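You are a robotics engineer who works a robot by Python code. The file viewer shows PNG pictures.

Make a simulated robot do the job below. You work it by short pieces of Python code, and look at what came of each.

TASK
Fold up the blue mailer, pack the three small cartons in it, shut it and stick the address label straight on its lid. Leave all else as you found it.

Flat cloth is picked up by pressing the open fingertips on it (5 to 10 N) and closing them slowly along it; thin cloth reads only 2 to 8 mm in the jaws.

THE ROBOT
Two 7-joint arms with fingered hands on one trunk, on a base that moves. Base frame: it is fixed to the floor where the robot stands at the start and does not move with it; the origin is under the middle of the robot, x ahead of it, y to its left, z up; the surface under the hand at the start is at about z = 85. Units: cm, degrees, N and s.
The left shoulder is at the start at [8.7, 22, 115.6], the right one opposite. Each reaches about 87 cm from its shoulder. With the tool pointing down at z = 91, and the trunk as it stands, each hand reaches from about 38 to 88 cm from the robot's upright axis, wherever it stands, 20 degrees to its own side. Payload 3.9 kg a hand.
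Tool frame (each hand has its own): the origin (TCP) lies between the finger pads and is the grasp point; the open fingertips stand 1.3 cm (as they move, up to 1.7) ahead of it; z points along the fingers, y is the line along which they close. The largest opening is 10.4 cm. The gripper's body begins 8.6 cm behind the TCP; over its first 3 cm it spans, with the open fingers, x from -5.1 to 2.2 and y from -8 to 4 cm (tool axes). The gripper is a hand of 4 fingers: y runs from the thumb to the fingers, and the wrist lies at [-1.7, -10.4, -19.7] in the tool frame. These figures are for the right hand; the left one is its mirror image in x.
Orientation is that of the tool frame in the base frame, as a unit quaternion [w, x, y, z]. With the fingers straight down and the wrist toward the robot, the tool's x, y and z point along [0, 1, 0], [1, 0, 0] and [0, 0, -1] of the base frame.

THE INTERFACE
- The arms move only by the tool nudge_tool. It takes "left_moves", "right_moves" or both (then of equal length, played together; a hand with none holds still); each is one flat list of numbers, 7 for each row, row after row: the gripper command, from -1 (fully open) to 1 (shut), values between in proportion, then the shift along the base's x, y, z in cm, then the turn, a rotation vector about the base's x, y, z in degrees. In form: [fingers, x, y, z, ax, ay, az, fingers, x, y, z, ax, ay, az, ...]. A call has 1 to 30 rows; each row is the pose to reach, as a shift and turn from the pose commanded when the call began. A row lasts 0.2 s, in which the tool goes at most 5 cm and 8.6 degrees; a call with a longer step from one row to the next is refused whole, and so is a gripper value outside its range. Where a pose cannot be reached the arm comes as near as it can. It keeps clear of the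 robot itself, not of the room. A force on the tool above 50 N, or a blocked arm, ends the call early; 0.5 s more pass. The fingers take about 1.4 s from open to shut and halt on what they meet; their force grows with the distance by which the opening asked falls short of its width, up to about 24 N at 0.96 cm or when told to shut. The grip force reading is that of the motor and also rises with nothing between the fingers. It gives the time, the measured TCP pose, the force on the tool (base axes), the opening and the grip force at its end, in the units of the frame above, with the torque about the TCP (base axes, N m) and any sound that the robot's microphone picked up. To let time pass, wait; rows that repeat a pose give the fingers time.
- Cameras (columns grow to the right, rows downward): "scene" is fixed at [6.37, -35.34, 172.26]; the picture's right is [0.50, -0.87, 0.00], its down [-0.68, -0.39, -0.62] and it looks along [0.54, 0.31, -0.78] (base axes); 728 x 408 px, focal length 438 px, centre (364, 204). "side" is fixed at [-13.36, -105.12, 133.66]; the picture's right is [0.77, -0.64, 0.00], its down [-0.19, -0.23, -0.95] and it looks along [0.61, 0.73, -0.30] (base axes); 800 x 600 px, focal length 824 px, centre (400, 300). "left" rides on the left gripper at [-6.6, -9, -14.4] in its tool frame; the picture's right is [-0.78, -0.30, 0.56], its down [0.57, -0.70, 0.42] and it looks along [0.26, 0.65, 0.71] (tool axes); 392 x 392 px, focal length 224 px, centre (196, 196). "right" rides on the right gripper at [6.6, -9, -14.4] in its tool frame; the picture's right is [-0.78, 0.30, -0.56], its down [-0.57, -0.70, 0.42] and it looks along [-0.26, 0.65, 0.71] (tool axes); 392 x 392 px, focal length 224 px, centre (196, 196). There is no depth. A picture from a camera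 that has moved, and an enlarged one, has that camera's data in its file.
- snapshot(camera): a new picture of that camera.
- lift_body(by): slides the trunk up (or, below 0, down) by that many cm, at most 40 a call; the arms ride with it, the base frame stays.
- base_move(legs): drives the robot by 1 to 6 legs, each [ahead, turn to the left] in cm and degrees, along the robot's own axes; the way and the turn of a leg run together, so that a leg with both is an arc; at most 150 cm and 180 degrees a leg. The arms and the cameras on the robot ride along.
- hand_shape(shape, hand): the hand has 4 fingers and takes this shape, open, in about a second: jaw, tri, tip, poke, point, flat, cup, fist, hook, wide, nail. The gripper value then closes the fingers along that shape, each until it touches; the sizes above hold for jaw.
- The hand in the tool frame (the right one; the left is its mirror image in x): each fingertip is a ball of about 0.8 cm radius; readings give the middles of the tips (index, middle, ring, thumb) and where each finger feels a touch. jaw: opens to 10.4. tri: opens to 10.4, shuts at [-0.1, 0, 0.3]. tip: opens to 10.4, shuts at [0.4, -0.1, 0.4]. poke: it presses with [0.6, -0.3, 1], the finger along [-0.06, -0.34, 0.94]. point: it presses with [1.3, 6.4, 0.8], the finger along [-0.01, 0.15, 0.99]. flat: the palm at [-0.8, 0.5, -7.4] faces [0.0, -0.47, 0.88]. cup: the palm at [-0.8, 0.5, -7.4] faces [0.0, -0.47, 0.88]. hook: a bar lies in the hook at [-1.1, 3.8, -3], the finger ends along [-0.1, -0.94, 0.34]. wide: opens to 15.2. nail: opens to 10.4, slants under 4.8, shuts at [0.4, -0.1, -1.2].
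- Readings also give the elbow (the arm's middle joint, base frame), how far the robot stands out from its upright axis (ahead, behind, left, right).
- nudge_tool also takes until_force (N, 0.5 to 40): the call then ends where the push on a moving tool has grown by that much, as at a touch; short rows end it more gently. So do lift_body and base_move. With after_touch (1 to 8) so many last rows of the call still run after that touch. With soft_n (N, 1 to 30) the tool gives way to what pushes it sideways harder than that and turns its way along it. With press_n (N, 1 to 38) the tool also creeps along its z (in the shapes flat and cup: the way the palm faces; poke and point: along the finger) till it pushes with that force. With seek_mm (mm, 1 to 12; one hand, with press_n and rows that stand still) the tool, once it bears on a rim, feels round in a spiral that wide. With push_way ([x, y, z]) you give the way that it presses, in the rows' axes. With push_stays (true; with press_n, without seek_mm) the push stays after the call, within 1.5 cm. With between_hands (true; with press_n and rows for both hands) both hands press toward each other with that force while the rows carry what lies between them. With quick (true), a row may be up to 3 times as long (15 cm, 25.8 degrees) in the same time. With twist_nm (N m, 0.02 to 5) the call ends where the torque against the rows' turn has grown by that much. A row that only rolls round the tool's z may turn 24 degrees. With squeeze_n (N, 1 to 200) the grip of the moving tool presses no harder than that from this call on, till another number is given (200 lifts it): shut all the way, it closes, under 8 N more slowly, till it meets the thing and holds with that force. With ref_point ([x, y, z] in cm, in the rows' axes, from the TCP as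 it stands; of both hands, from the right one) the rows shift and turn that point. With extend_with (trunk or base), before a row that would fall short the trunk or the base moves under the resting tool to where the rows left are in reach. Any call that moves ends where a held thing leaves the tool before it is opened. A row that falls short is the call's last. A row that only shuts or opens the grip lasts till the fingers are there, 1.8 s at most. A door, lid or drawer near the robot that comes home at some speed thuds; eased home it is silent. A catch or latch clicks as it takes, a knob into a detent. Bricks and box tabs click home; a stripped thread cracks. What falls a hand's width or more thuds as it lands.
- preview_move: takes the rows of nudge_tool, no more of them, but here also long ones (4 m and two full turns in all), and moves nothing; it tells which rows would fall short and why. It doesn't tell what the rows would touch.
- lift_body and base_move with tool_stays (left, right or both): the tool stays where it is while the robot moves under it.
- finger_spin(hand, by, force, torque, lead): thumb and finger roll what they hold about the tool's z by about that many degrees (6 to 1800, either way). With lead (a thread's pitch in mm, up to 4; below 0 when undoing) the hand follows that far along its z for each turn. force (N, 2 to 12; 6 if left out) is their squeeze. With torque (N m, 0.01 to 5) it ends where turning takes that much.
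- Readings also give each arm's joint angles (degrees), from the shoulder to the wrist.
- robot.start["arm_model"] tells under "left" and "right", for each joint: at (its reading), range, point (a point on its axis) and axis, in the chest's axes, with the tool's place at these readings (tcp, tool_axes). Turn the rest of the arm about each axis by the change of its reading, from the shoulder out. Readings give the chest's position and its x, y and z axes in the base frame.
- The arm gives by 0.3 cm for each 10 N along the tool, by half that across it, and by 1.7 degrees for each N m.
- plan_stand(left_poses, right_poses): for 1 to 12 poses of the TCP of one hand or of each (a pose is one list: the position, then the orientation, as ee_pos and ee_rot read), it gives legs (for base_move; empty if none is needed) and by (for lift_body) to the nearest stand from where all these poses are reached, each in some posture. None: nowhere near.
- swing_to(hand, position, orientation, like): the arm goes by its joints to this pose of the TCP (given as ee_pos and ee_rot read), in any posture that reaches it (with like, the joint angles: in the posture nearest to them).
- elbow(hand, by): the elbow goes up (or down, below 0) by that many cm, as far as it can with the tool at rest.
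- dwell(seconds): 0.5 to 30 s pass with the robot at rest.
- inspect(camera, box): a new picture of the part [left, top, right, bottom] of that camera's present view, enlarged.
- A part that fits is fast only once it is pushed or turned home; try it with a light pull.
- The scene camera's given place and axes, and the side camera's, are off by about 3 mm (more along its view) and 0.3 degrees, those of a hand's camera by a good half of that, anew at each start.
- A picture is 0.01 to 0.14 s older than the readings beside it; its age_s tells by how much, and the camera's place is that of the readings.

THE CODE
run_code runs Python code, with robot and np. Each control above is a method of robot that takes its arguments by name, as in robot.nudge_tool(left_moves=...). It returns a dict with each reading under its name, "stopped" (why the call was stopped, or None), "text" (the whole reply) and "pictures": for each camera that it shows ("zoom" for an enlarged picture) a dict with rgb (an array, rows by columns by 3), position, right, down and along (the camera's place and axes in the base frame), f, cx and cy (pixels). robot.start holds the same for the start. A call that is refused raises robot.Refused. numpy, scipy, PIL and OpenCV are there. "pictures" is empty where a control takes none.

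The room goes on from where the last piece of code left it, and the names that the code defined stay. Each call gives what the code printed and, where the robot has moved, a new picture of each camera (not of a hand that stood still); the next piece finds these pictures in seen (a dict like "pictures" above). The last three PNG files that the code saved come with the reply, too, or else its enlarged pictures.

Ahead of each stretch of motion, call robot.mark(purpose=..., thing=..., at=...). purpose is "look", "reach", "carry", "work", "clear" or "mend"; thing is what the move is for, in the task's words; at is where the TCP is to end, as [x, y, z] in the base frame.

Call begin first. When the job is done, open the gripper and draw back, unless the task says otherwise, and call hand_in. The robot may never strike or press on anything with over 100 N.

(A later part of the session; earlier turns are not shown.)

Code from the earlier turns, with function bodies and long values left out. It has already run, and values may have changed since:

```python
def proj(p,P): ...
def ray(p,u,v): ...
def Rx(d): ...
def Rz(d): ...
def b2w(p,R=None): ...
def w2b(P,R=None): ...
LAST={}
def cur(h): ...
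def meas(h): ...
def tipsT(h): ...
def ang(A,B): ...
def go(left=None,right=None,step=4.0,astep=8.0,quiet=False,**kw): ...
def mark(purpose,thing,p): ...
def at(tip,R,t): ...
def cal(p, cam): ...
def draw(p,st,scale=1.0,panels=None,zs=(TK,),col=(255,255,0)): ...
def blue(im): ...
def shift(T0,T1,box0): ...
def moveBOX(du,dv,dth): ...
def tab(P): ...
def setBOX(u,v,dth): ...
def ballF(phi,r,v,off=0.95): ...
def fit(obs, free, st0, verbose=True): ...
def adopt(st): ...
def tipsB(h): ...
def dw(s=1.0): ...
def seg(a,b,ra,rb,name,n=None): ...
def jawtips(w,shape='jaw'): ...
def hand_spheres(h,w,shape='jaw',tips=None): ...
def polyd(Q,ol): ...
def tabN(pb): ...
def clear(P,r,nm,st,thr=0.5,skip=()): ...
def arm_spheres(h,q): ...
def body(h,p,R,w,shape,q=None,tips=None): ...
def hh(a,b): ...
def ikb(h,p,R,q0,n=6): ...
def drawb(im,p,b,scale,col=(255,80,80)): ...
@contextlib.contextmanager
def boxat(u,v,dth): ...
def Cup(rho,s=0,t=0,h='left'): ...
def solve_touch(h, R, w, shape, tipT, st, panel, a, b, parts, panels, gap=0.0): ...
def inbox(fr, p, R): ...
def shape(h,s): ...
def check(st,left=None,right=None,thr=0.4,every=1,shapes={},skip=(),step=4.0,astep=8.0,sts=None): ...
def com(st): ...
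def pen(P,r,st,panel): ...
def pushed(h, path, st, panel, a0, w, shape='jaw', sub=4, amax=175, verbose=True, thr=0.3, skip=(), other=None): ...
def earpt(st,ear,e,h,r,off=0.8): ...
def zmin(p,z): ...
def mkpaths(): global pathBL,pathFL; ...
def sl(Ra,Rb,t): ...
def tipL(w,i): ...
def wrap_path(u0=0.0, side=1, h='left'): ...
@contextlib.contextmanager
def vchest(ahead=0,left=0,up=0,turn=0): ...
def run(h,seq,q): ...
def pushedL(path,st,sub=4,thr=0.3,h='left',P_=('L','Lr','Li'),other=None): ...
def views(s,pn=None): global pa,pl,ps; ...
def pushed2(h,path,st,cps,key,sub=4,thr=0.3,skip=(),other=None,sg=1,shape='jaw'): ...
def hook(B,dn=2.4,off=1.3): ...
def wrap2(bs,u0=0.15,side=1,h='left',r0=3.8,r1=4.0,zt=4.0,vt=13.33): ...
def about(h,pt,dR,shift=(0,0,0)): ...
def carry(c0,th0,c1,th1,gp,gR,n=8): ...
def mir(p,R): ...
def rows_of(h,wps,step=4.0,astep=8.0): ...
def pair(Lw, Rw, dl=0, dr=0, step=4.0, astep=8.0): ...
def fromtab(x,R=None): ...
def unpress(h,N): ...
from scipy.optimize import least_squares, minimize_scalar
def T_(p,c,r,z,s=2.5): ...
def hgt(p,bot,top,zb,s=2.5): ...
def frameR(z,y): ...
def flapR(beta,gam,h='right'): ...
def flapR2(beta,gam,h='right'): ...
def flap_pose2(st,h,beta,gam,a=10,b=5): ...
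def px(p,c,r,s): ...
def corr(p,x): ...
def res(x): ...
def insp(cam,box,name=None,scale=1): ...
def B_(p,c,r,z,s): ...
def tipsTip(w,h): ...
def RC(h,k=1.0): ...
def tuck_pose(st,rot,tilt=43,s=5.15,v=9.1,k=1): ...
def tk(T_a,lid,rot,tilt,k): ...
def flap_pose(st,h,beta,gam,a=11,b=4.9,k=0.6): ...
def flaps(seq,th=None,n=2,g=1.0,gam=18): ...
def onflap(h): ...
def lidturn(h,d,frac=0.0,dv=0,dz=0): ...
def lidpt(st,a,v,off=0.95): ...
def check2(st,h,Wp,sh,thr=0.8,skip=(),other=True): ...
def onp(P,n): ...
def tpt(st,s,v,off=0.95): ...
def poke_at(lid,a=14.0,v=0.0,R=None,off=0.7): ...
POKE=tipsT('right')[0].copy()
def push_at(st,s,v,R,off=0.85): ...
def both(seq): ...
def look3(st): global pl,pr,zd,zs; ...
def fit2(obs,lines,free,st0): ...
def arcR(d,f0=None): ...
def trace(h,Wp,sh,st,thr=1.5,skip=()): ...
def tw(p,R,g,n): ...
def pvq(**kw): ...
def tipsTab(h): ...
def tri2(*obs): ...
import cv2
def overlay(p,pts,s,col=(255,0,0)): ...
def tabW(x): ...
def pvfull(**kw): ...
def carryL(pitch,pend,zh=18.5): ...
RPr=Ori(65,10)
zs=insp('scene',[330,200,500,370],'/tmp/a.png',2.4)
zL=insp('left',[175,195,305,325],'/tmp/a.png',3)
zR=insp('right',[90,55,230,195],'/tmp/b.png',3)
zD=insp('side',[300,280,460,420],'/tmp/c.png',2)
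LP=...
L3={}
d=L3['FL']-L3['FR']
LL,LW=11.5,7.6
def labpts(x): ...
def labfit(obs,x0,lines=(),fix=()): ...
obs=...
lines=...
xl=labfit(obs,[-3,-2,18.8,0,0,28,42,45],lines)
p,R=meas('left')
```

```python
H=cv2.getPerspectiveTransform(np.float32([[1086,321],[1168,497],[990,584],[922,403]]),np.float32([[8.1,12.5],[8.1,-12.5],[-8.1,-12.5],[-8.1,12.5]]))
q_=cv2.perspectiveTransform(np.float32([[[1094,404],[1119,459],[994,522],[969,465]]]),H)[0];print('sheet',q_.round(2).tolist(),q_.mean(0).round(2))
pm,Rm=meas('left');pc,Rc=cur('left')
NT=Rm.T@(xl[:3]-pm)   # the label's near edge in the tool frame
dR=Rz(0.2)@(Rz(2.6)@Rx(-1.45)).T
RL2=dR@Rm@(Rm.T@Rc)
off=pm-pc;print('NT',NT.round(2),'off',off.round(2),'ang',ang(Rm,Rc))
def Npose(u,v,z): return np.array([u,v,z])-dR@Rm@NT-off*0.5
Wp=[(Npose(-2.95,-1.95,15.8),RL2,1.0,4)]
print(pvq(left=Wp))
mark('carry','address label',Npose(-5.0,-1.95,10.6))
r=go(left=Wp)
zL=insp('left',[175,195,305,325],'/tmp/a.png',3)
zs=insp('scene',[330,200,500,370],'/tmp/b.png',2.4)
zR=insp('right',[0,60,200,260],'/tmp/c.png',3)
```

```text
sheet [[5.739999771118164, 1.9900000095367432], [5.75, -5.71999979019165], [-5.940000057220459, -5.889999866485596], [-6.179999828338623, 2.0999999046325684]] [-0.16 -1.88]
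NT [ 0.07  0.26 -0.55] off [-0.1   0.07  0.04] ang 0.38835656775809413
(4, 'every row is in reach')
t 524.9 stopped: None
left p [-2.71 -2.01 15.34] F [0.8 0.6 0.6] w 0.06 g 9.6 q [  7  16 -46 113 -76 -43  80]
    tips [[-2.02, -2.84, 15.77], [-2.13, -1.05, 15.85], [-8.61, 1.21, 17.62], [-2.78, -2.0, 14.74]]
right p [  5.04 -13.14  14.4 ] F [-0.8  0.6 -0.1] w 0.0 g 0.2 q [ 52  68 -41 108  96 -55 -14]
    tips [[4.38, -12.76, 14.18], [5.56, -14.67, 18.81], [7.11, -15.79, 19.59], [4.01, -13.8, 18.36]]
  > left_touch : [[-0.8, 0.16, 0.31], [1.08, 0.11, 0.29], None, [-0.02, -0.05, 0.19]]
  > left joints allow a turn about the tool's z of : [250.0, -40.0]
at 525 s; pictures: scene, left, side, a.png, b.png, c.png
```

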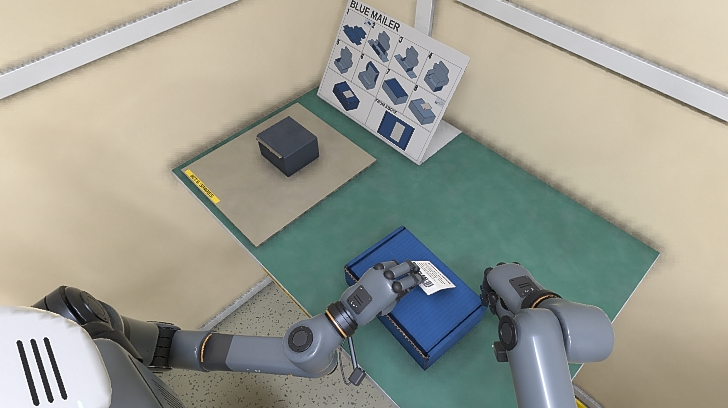

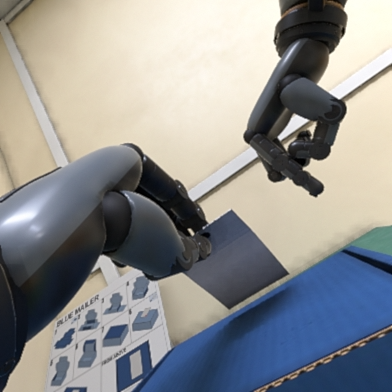

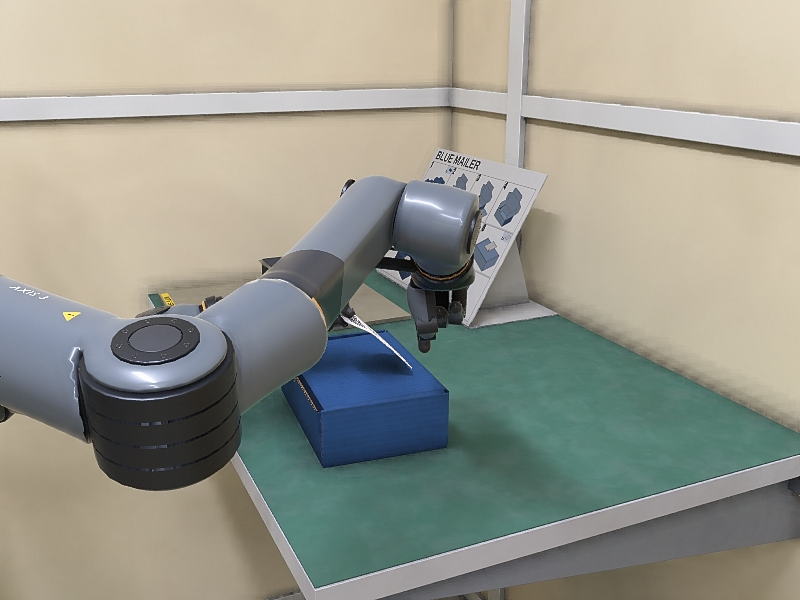

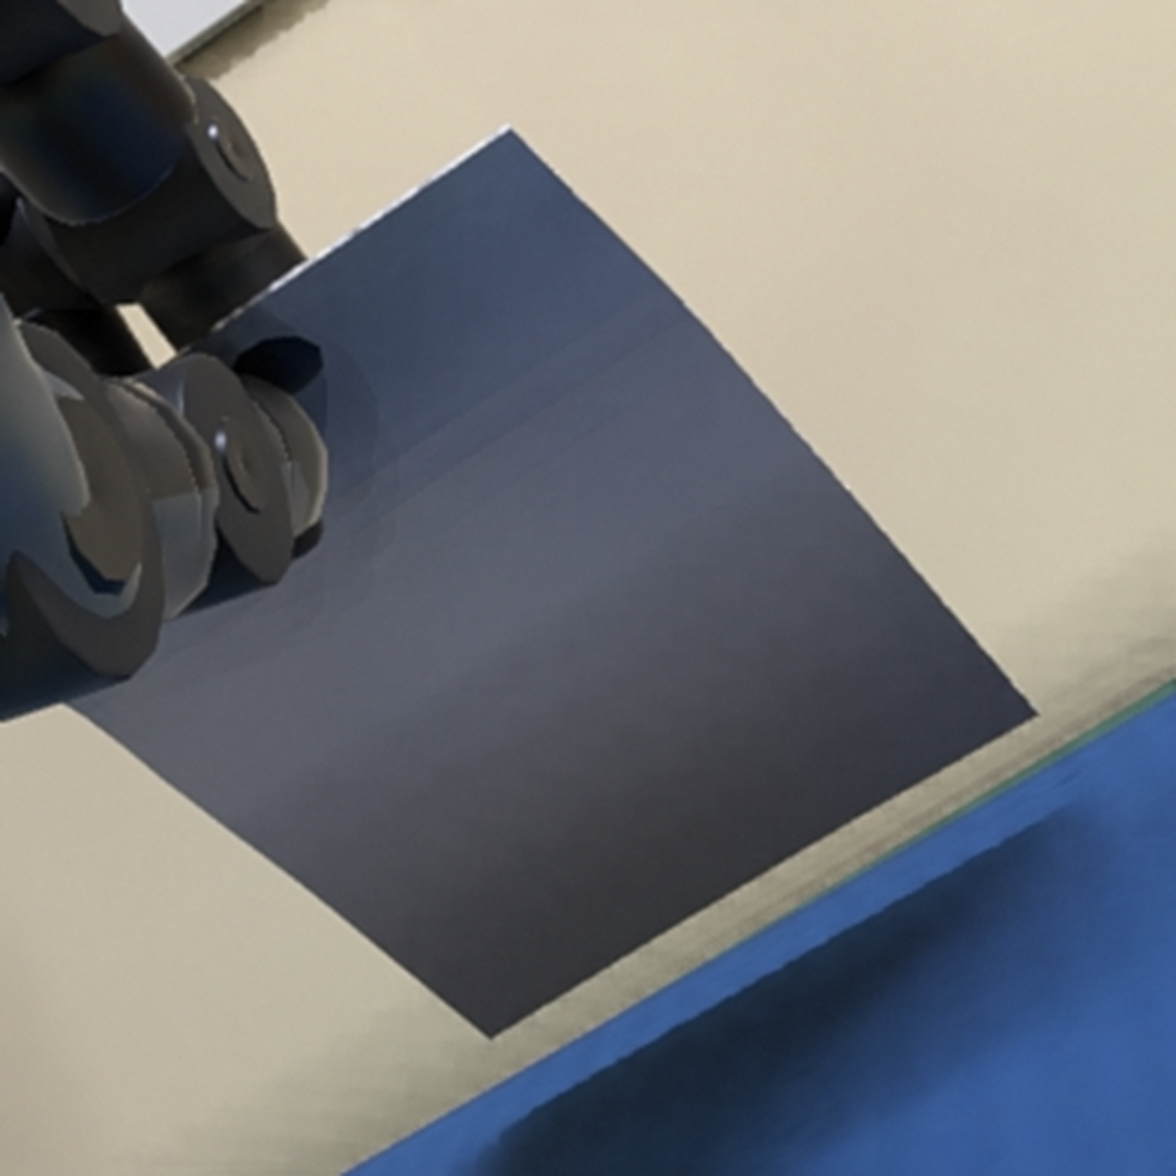

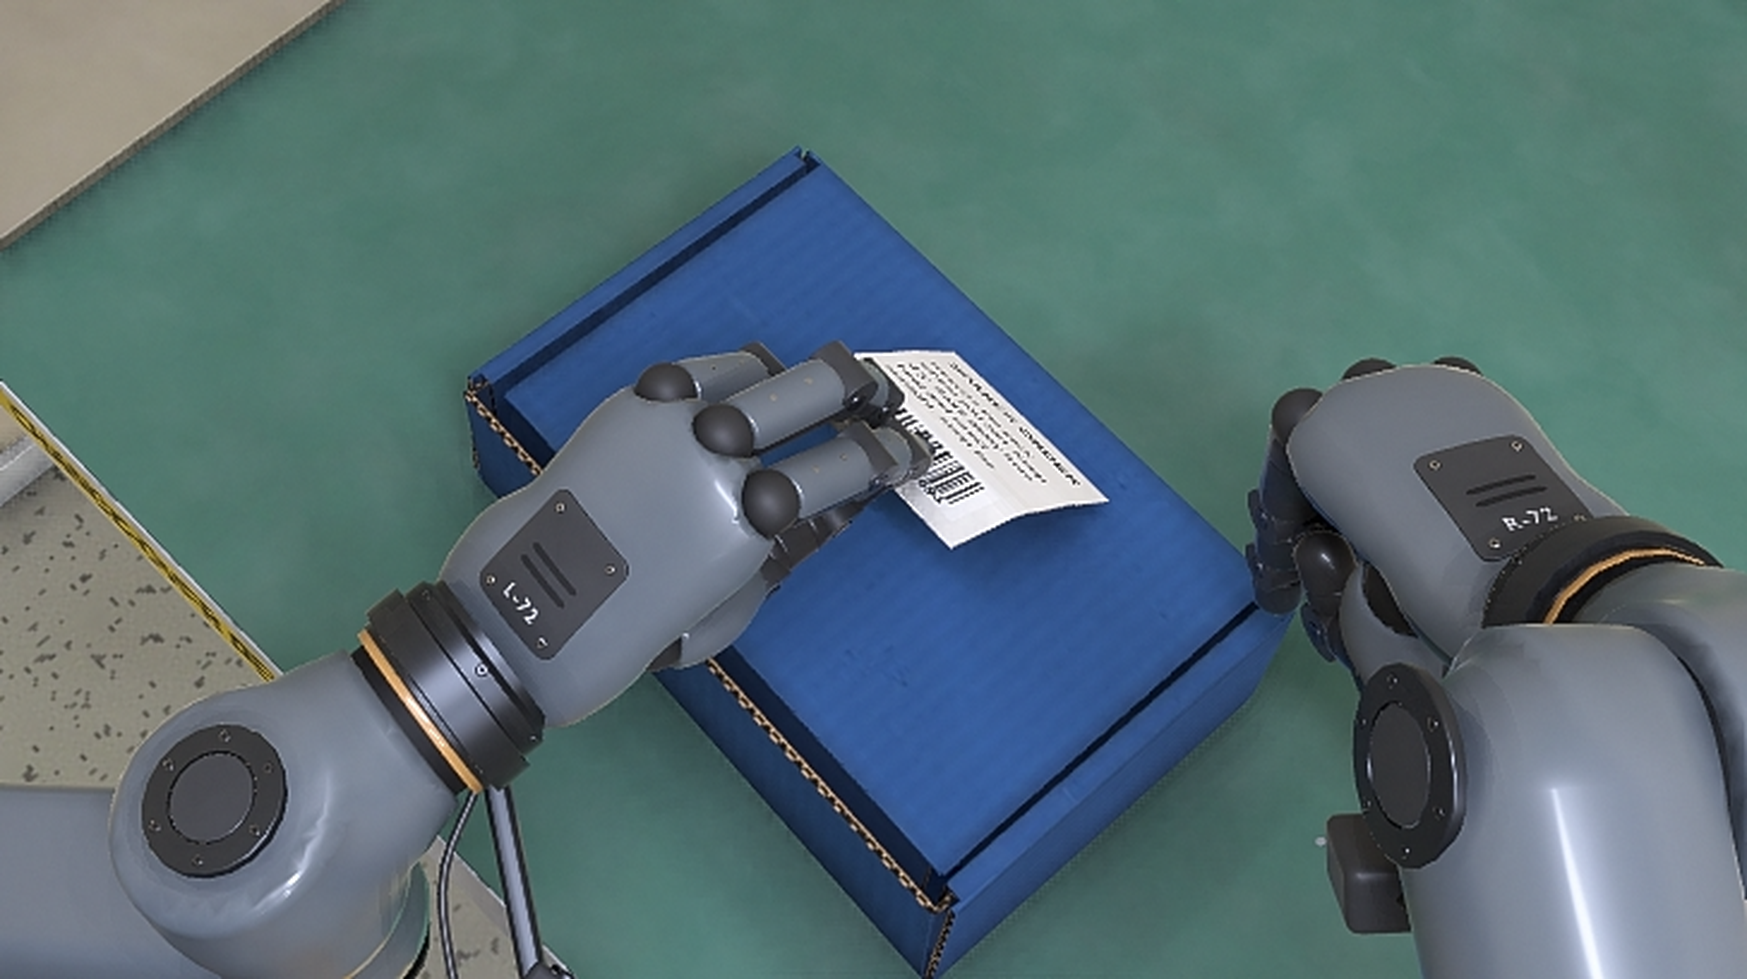

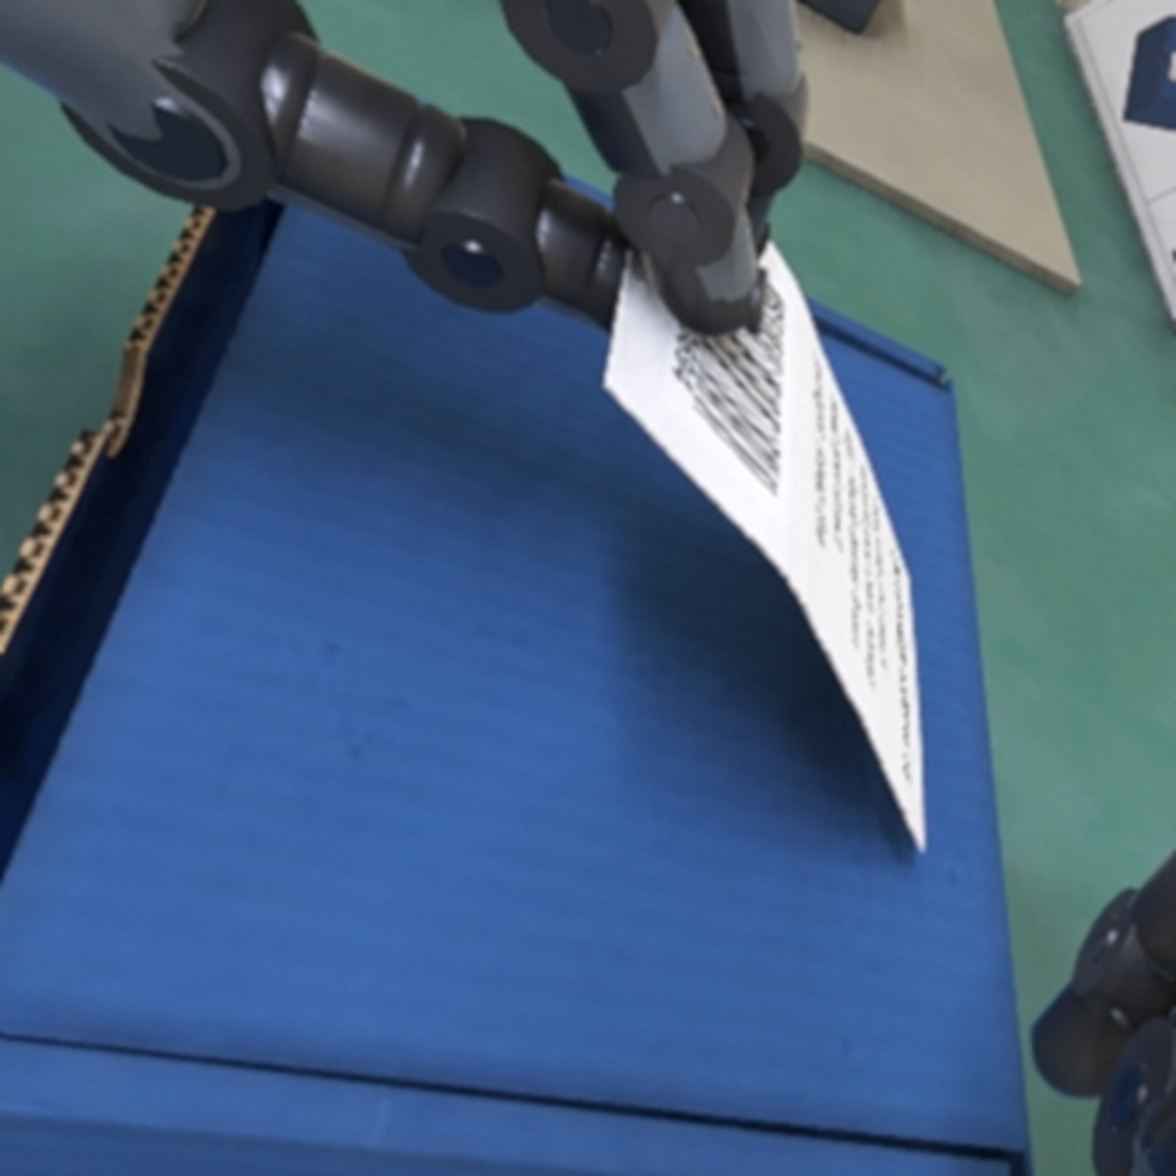

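```python
obs=[('NR',zL,512,128,3),('NR',zR,604,386,3),('NR',zs,952,548,2.4),('HR',zR,782,574,3),('HR',zs,1019,515,2.4),
 ('FR',zL,1038,714,3),('FR',zR,923,852,3),('FR',zs,1110,501,2.4),('FL',zL,491,1039,3),('FL',zs,954,352,2.4),('FL',zR,909,575,3)]
lines=[('NR','NL',zL,200,338,3),('NR','NL',zR,627,255,3),('NR','NL',zs,897,492,2.4),('HL','GL',zL,70,705,3)]
xl=labfit(obs,[-3,-2,15.8,0,0,28,42,45],lines)
print({k:np.round(v,2).tolist() for k,v in labpts(xl).items() if k[0] in 'NF'})
# hinge edge and side wall as the same cameras see them
a,b=B_(zR,951,381,7.5,3),B_(zR,1027,1120,7.5,3);d=a-b;print('hinge R cam',a.round(2),b.round(2),np.degrees(np.arctan2(-d[0],d[1])))
a,b=B_(zR,0,1037,7.5,3),B_(zR,1010,1152,7.5,3);d=b-a;print('right wall R cam',a.round(2),b.round(2),np.degrees(np.arctan2(d[1],d[0])))
a,b=B_(zR,909,575,8.5,3),B_(zR,923,852,8.5,3);d=a-b;print('label far edge R cam',a.round(2),b.round(2),np.degrees(np.arctan2(-d[0],d[1])))
a,b=B_(zs,812,152,7.5,2.4),B_(zs,1247,562,7.5,2.4);d=a-b;print('hinge scene',a.round(2),b.round(2),np.degrees(np.arctan2(-d[0],d[1])))
a,b=B_(zs,954,352,8.5,2.4),B_(zs,1110,501,8.5,2.4);d=a-b;print('label far scene',a.round(2),b.round(2),np.degrees(np.arctan2(-d[0],d[1])))
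```

```text
[-3.06 -1.97 15.81 -0.49 -0.04 30.34 34.78 55.26] [0.1  0.07 0.06 0.08 0.07 0.17 0.08 0.17 0.08 0.09 0.05 0.04 0.02 0.04 0.  ]
{'NR': [-3.09, -5.77, 15.82], 'NL': [-3.02, 1.83, 15.81], 'NC': [-3.06, -1.97, 15.81], 'FR': [5.55, -5.85, 8.54], 'FL': [5.62, 1.75, 8.54], 'FC': [5.59, -2.05, 8.54]}
hinge R cam [ 8.03 11.96  7.5 ] [  8.05 -10.73   7.5 ] 0.04353164788512372
right wall R cam [ -6.94 -11.61   7.5 ] [  7.6  -11.42   7.5 ] 0.7256178470134926
label far edge R cam [5.61 1.84 8.5 ] [ 5.53 -5.92  8.5 ] -0.5839129713762009
hinge scene [ 8.2  11.86  7.5 ] [  8.12 -10.33   7.5 ] -0.21282251166886787
label far scene [5.67 1.68 8.5 ] [ 5.66 -5.98  8.5 ] -0.0450095000261886
at 525 s; pictures: none, as the robot has not moved
```

```python
pm,Rm=meas('left');pc,Rc=cur('left')
N0=xl[:3].copy();dR2=Rz(0.5);RL3=dR2@Rc
def Np(u,z,v=-1.95): return pc+(np.array([u,v,z])-N0)
Wp=[(Np(-2.85,14.8),RL3,1.0,2),(Np(-3.65,13.75),RL3,1.0,2),(Np(-4.22,12.75),RL3,1.0,2),(Np(-4.65,11.65),RL3,1.0,2),(Np(-4.85,10.7),RL3,1.0,2)]
print(pvq(left=Wp))
mark('carry','address label',Wp[-1][0])
r=go(left=Wp,until_force=4)
zL=insp('left',[175,150,345,320],'/tmp/a.png',3)
zs=insp('scene',[330,200,500,370],'/tmp/b.png',2.4)
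zR=insp('right',[0,60,200,260],'/tmp/c.png',3)
```

```text
(10, 'every row is in reach')
t 527.7 stopped: None
left p [-4.37 -1.92 10.19] F [-0.2 -0.9  0.5] w 0.06 g 9.4 q [  4  20 -50 110 -86 -46  93]
    tips [[-3.91, -2.68, 10.59], [-3.8, -0.96, 10.7], [-10.3, 1.23, 12.48], [-4.44, -1.91, 9.59]]
right p [  5.05 -13.15  14.4 ] F [ 0.8 -0.1  0.4] w 0.0 g 0.1 q [ 52  68 -41 108  95 -55 -14]
    tips [[4.38, -12.77, 14.18], [5.56, -14.68, 18.81], [7.11, -15.8, 19.59], [4.02, -13.81, 18.36]]
  > left_touch : [[-0.69, 0.02, 0.35], [1.19, 0.01, 0.25], None, [0.04, -0.04, 0.25]]
  > left joints allow a turn about the tool's z of : [240.0, -50.0]
at 528 s; pictures: scene, left, side, a.png, b.png, c.png
```

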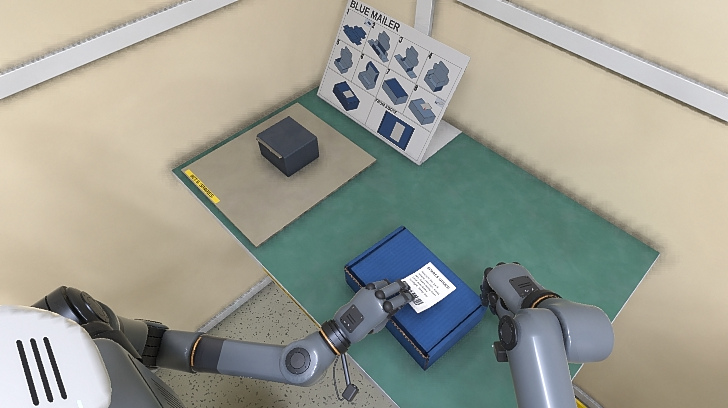

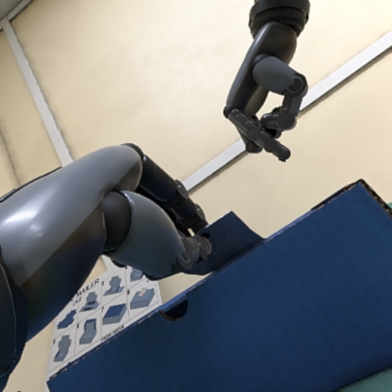

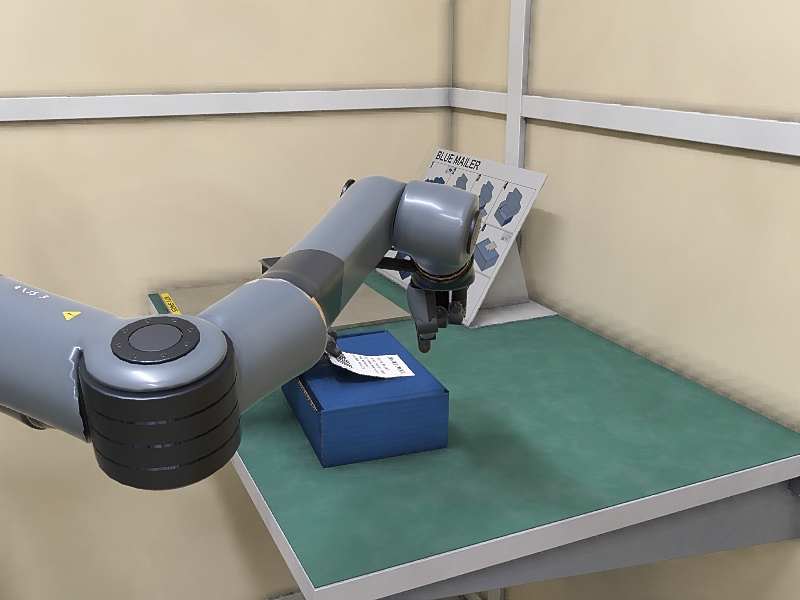

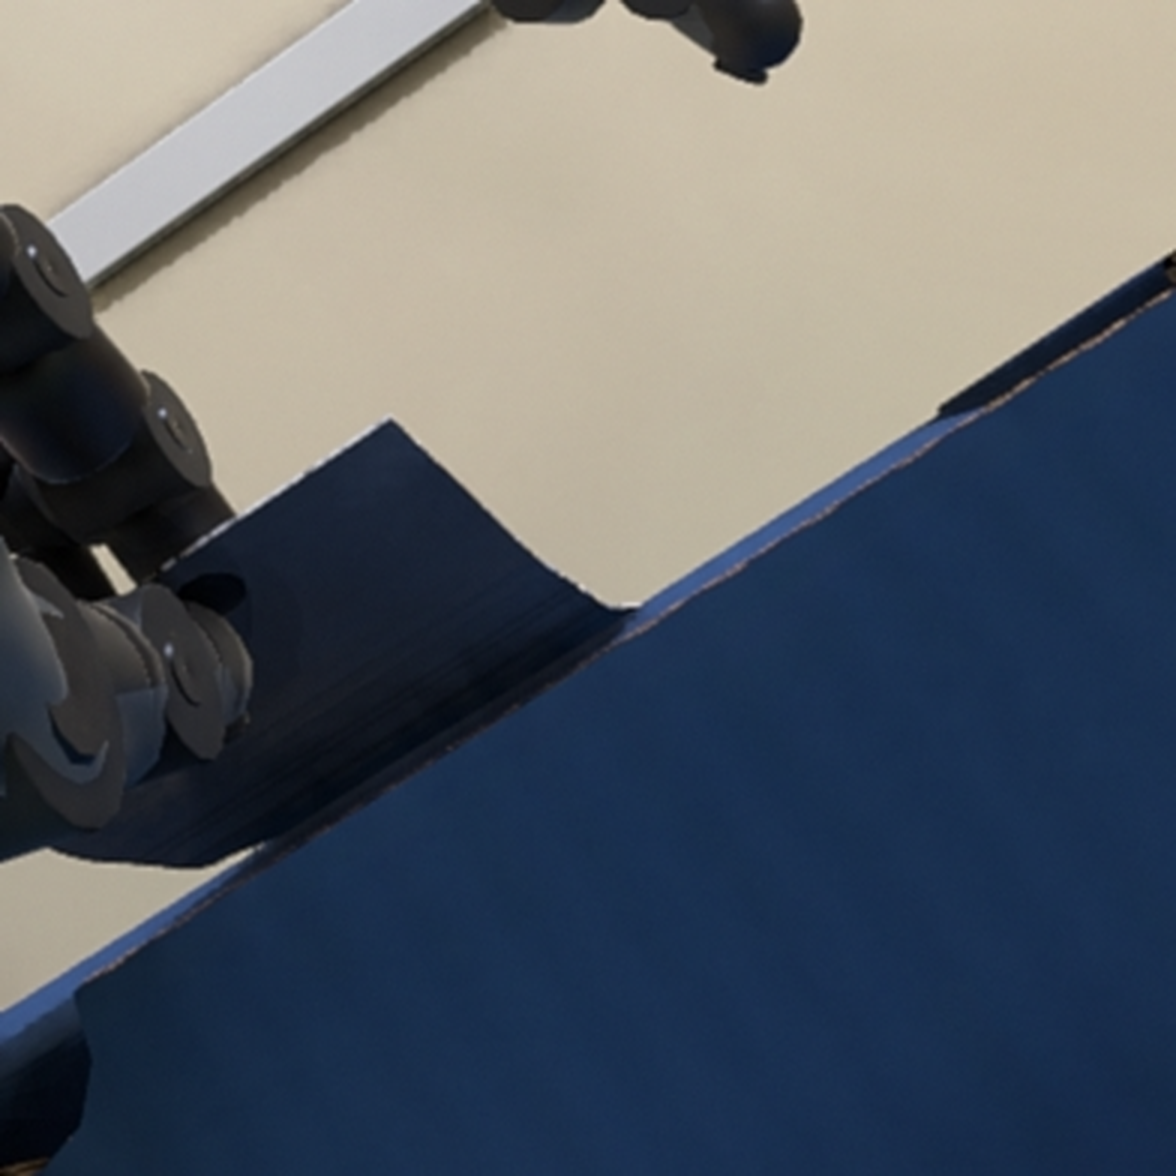

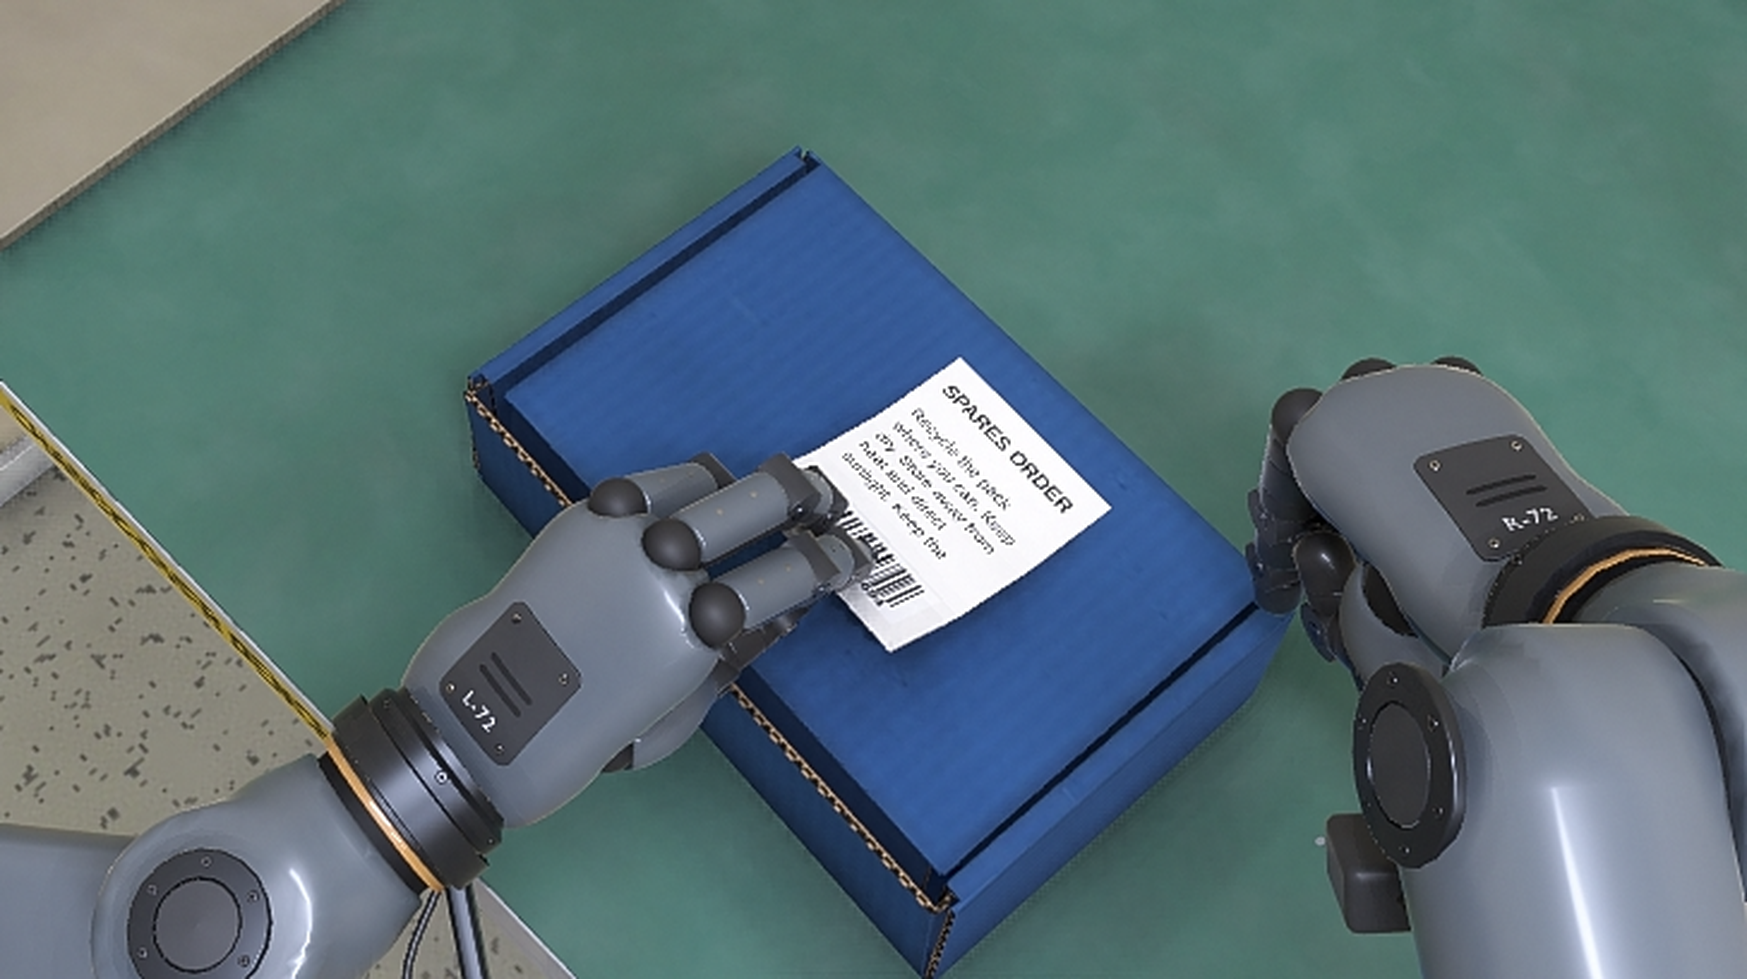

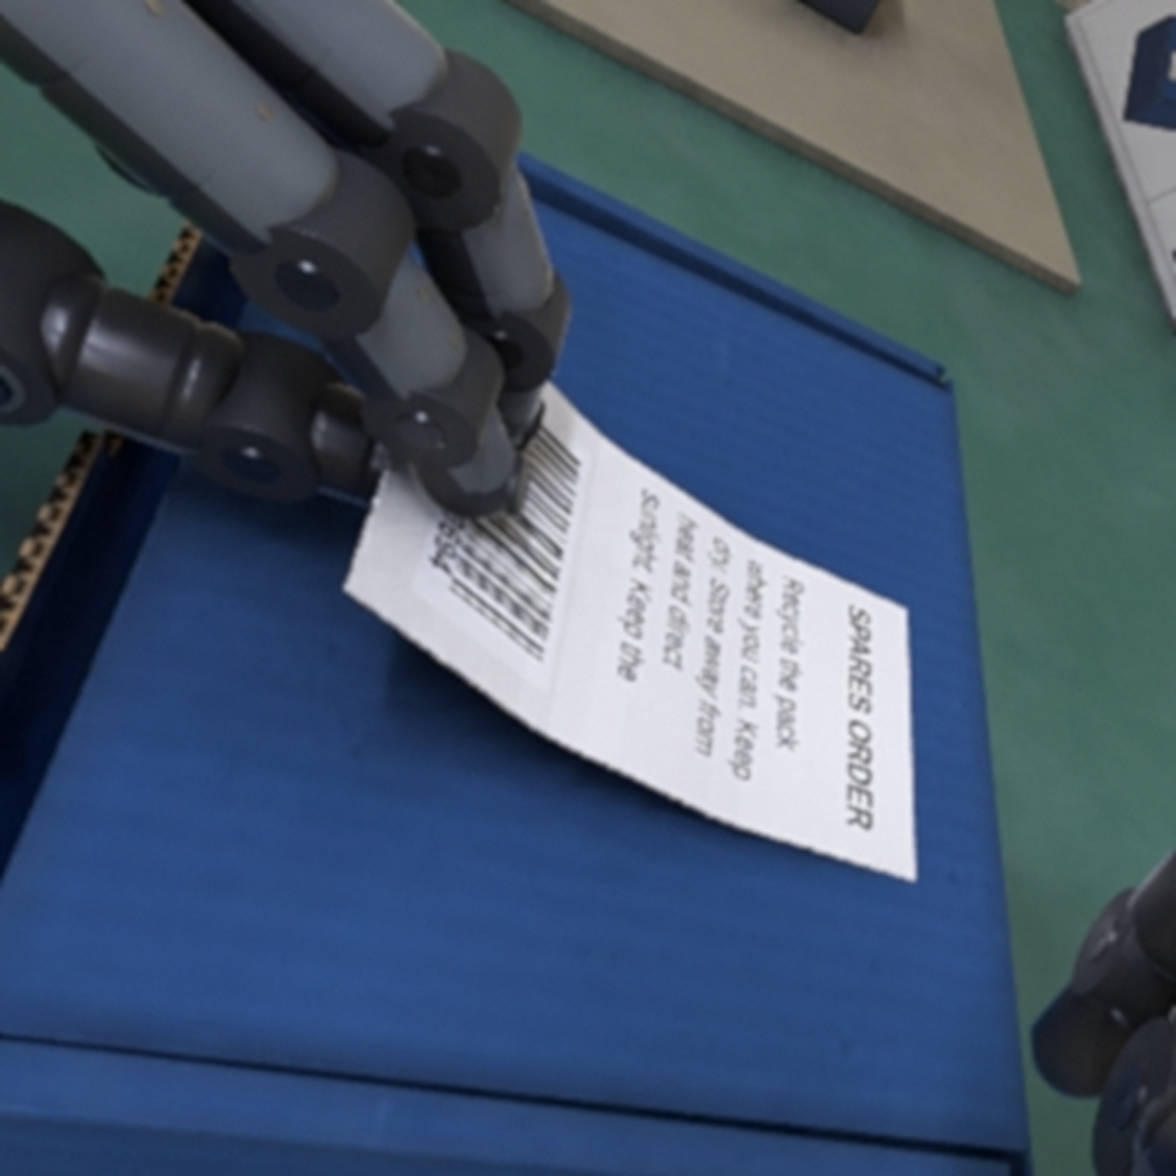

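```python
for k,o in dict(FL=[(zs,960,357,2.4),(zR,906,608,3)],FR=[(zs,1111,508,2.4),(zR,916,881,3)],NR=[(zs,889,652,2.4),(zR,344,588,3),(zL,391,418,3)],GR=[(zs,1036,566,2.4),(zR,715,820,3)],HR=[(zs,960,617,2.4),(zR,545,737,3)]).items():
    X,e=tri2(*o);print(k,np.round(w2b(X),2),e)
for p,s,A_,B2 in((zs,2.4,(960,357),(1111,508)),(zR,3,(906,608),(916,881))):
    a,b=B_(p,*A_,7.5,s),B_(p,*B2,7.5,s);d=a-b;print(a.round(2),b.round(2),np.degrees(np.arctan2(-d[0],d[1])).round(2),np.linalg.norm(d).round(2))
bL=body('left',*meas('left'),0.1,'tri',np.array(LAST['left_joint angles']),tipsT('left'))
Rw=[(at(np.array([4.3,-7,12.0]),RPr,POKE),RPr,None,2),(at(np.array([4.0,-2.6,10.2]),RPr,POKE),RPr,None,2),(at(np.array([4.0,-2,9.2]),RPr,POKE),RPr,None,1),(at(np.array([4.0,-2,8.2]),RPr,POKE),RPr,None,2)]
q=np.array(LAST['right_joint angles'])
for w in Rw:
    q,ep,er=ikb('right',w[0],RPr,q);print(q.round(),hh(body('right',w[0],RPr,0.1,'poke',q,tipsT('right')),bL))
print(pvq(right=Rw))
```

```text
FL [6.03 1.66 7.7 ] [0.06, 0.06]
FR [ 5.91 -5.96  7.6 ] [0.03, 0.03]
NR [-4.95 -5.61 10.61] [0.1, 0.07, 0.15]
GR [ 1.78 -6.06  8.17] [0.27, 0.27]
HR [-1.59 -5.87  8.82] [0.06, 0.06]
[6.2  1.73 7.5 ] [ 6.   -5.94  7.5 ] -1.49 7.68
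[6.08 1.87 7.5 ] [ 5.93 -5.89  7.5 ] -1.1 7.76
[ 56.  60. -47. 107.  86. -53.  -7.] (7.7, 'index3', 'index3')
[ 57.  54. -51. 106.  79. -51.  -1.] (6.3, 'index3', 'index3')
[ 57.  53. -52. 105.  78. -50.  -1.] (5.8, 'thumb2', 'index3')
[ 56.  53. -53. 105.  77. -49.  -1.] (5.5, 'thumb2', 'index3')
(7, 'every row is in reach')
at 528 s; pictures: scene, side
```

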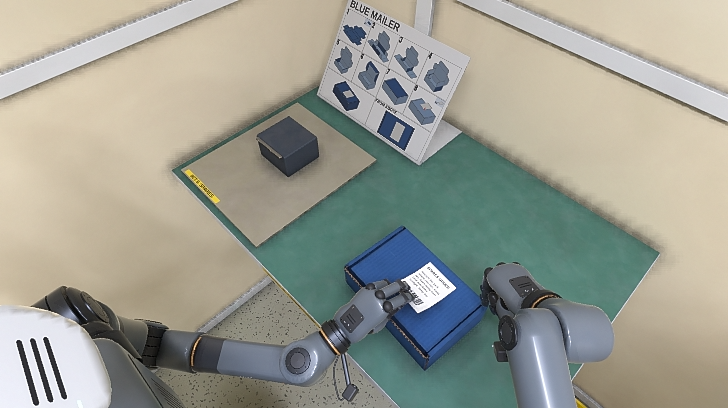

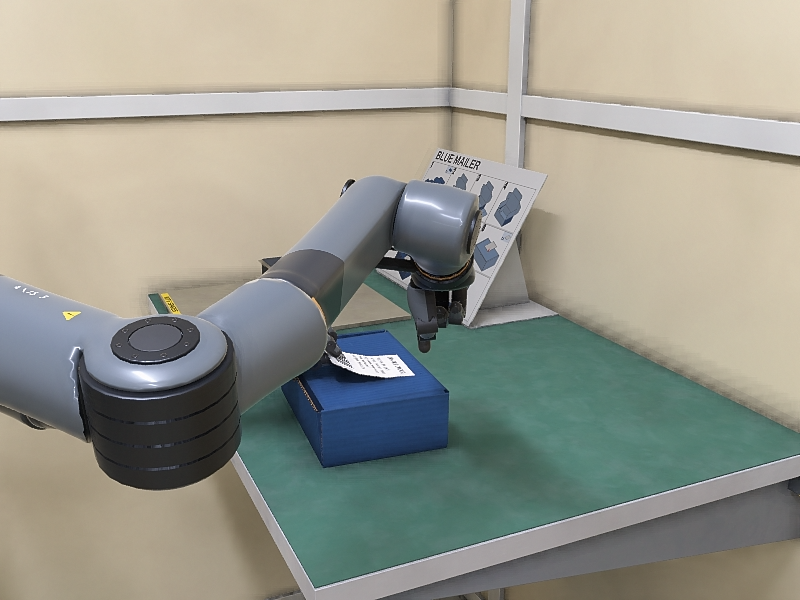

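```python
pc,Rc=cur('left');pm,Rm=meas('left');print('meas yaw',np.degrees(np.arctan2(-Rm[0,0],Rm[1,0])),'cmd',np.degrees(np.arctan2(-Rc[0,0],Rc[1,0])))
Lw=[(pc+[-0.15,-0.03,0],Rz(1.3)@Rc,1.0,3)]
Rw=[(at(np.array([4.3,-7,12.2]),RPr,POKE),RPr,None,3),(at(np.array([4.0,-2.8,10.6]),RPr,POKE),RPr,None,2),(at(np.array([4.0,-2,9.6]),RPr,POKE),RPr,None,1)]
mark('reach','address label',Rw[-1][0])
r=go(**pair(Lw,Rw))
zs=insp('scene',[330,200,500,370],'/tmp/b.png',2.4)
zR=insp('right',[0,110,220,330],'/tmp/c.png',3)
```

```text
meas yaw -2.0239678407309 cmd -1.9008316744275096
t 529.4 stopped: None
left p [-4.49 -1.92 10.21] F [-0.4 -0.  -0.6] w 0.06 g 10.5 q [  4  19 -50 109 -86 -47  92]
    tips [[-4.02, -2.67, 10.61], [-3.94, -0.95, 10.72], [-10.47, 1.12, 12.49], [-4.56, -1.92, 9.61]]
right p [ 4.52 -2.29 10.04] F [-0.6 -0.   0.3] w 0.0 g 0.1 q [ 58  54 -52 106  78 -51   0]
    tips [[3.86, -1.91, 9.82], [5.04, -3.83, 14.44], [6.59, -4.95, 15.22], [3.49, -2.95, 14.0]]
  > left_touch : [[-0.64, 0.07, 0.36], [1.18, 0.04, 0.24], None, [-0.02, -0.04, 0.15]]
  > left joints allow a turn about the tool's z of : [250.0, -50.0]
  > right joints allow a turn about the tool's z of : [160.0, -160.0]
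at 529 s; pictures: scene, right, side, b.png, c.png
```

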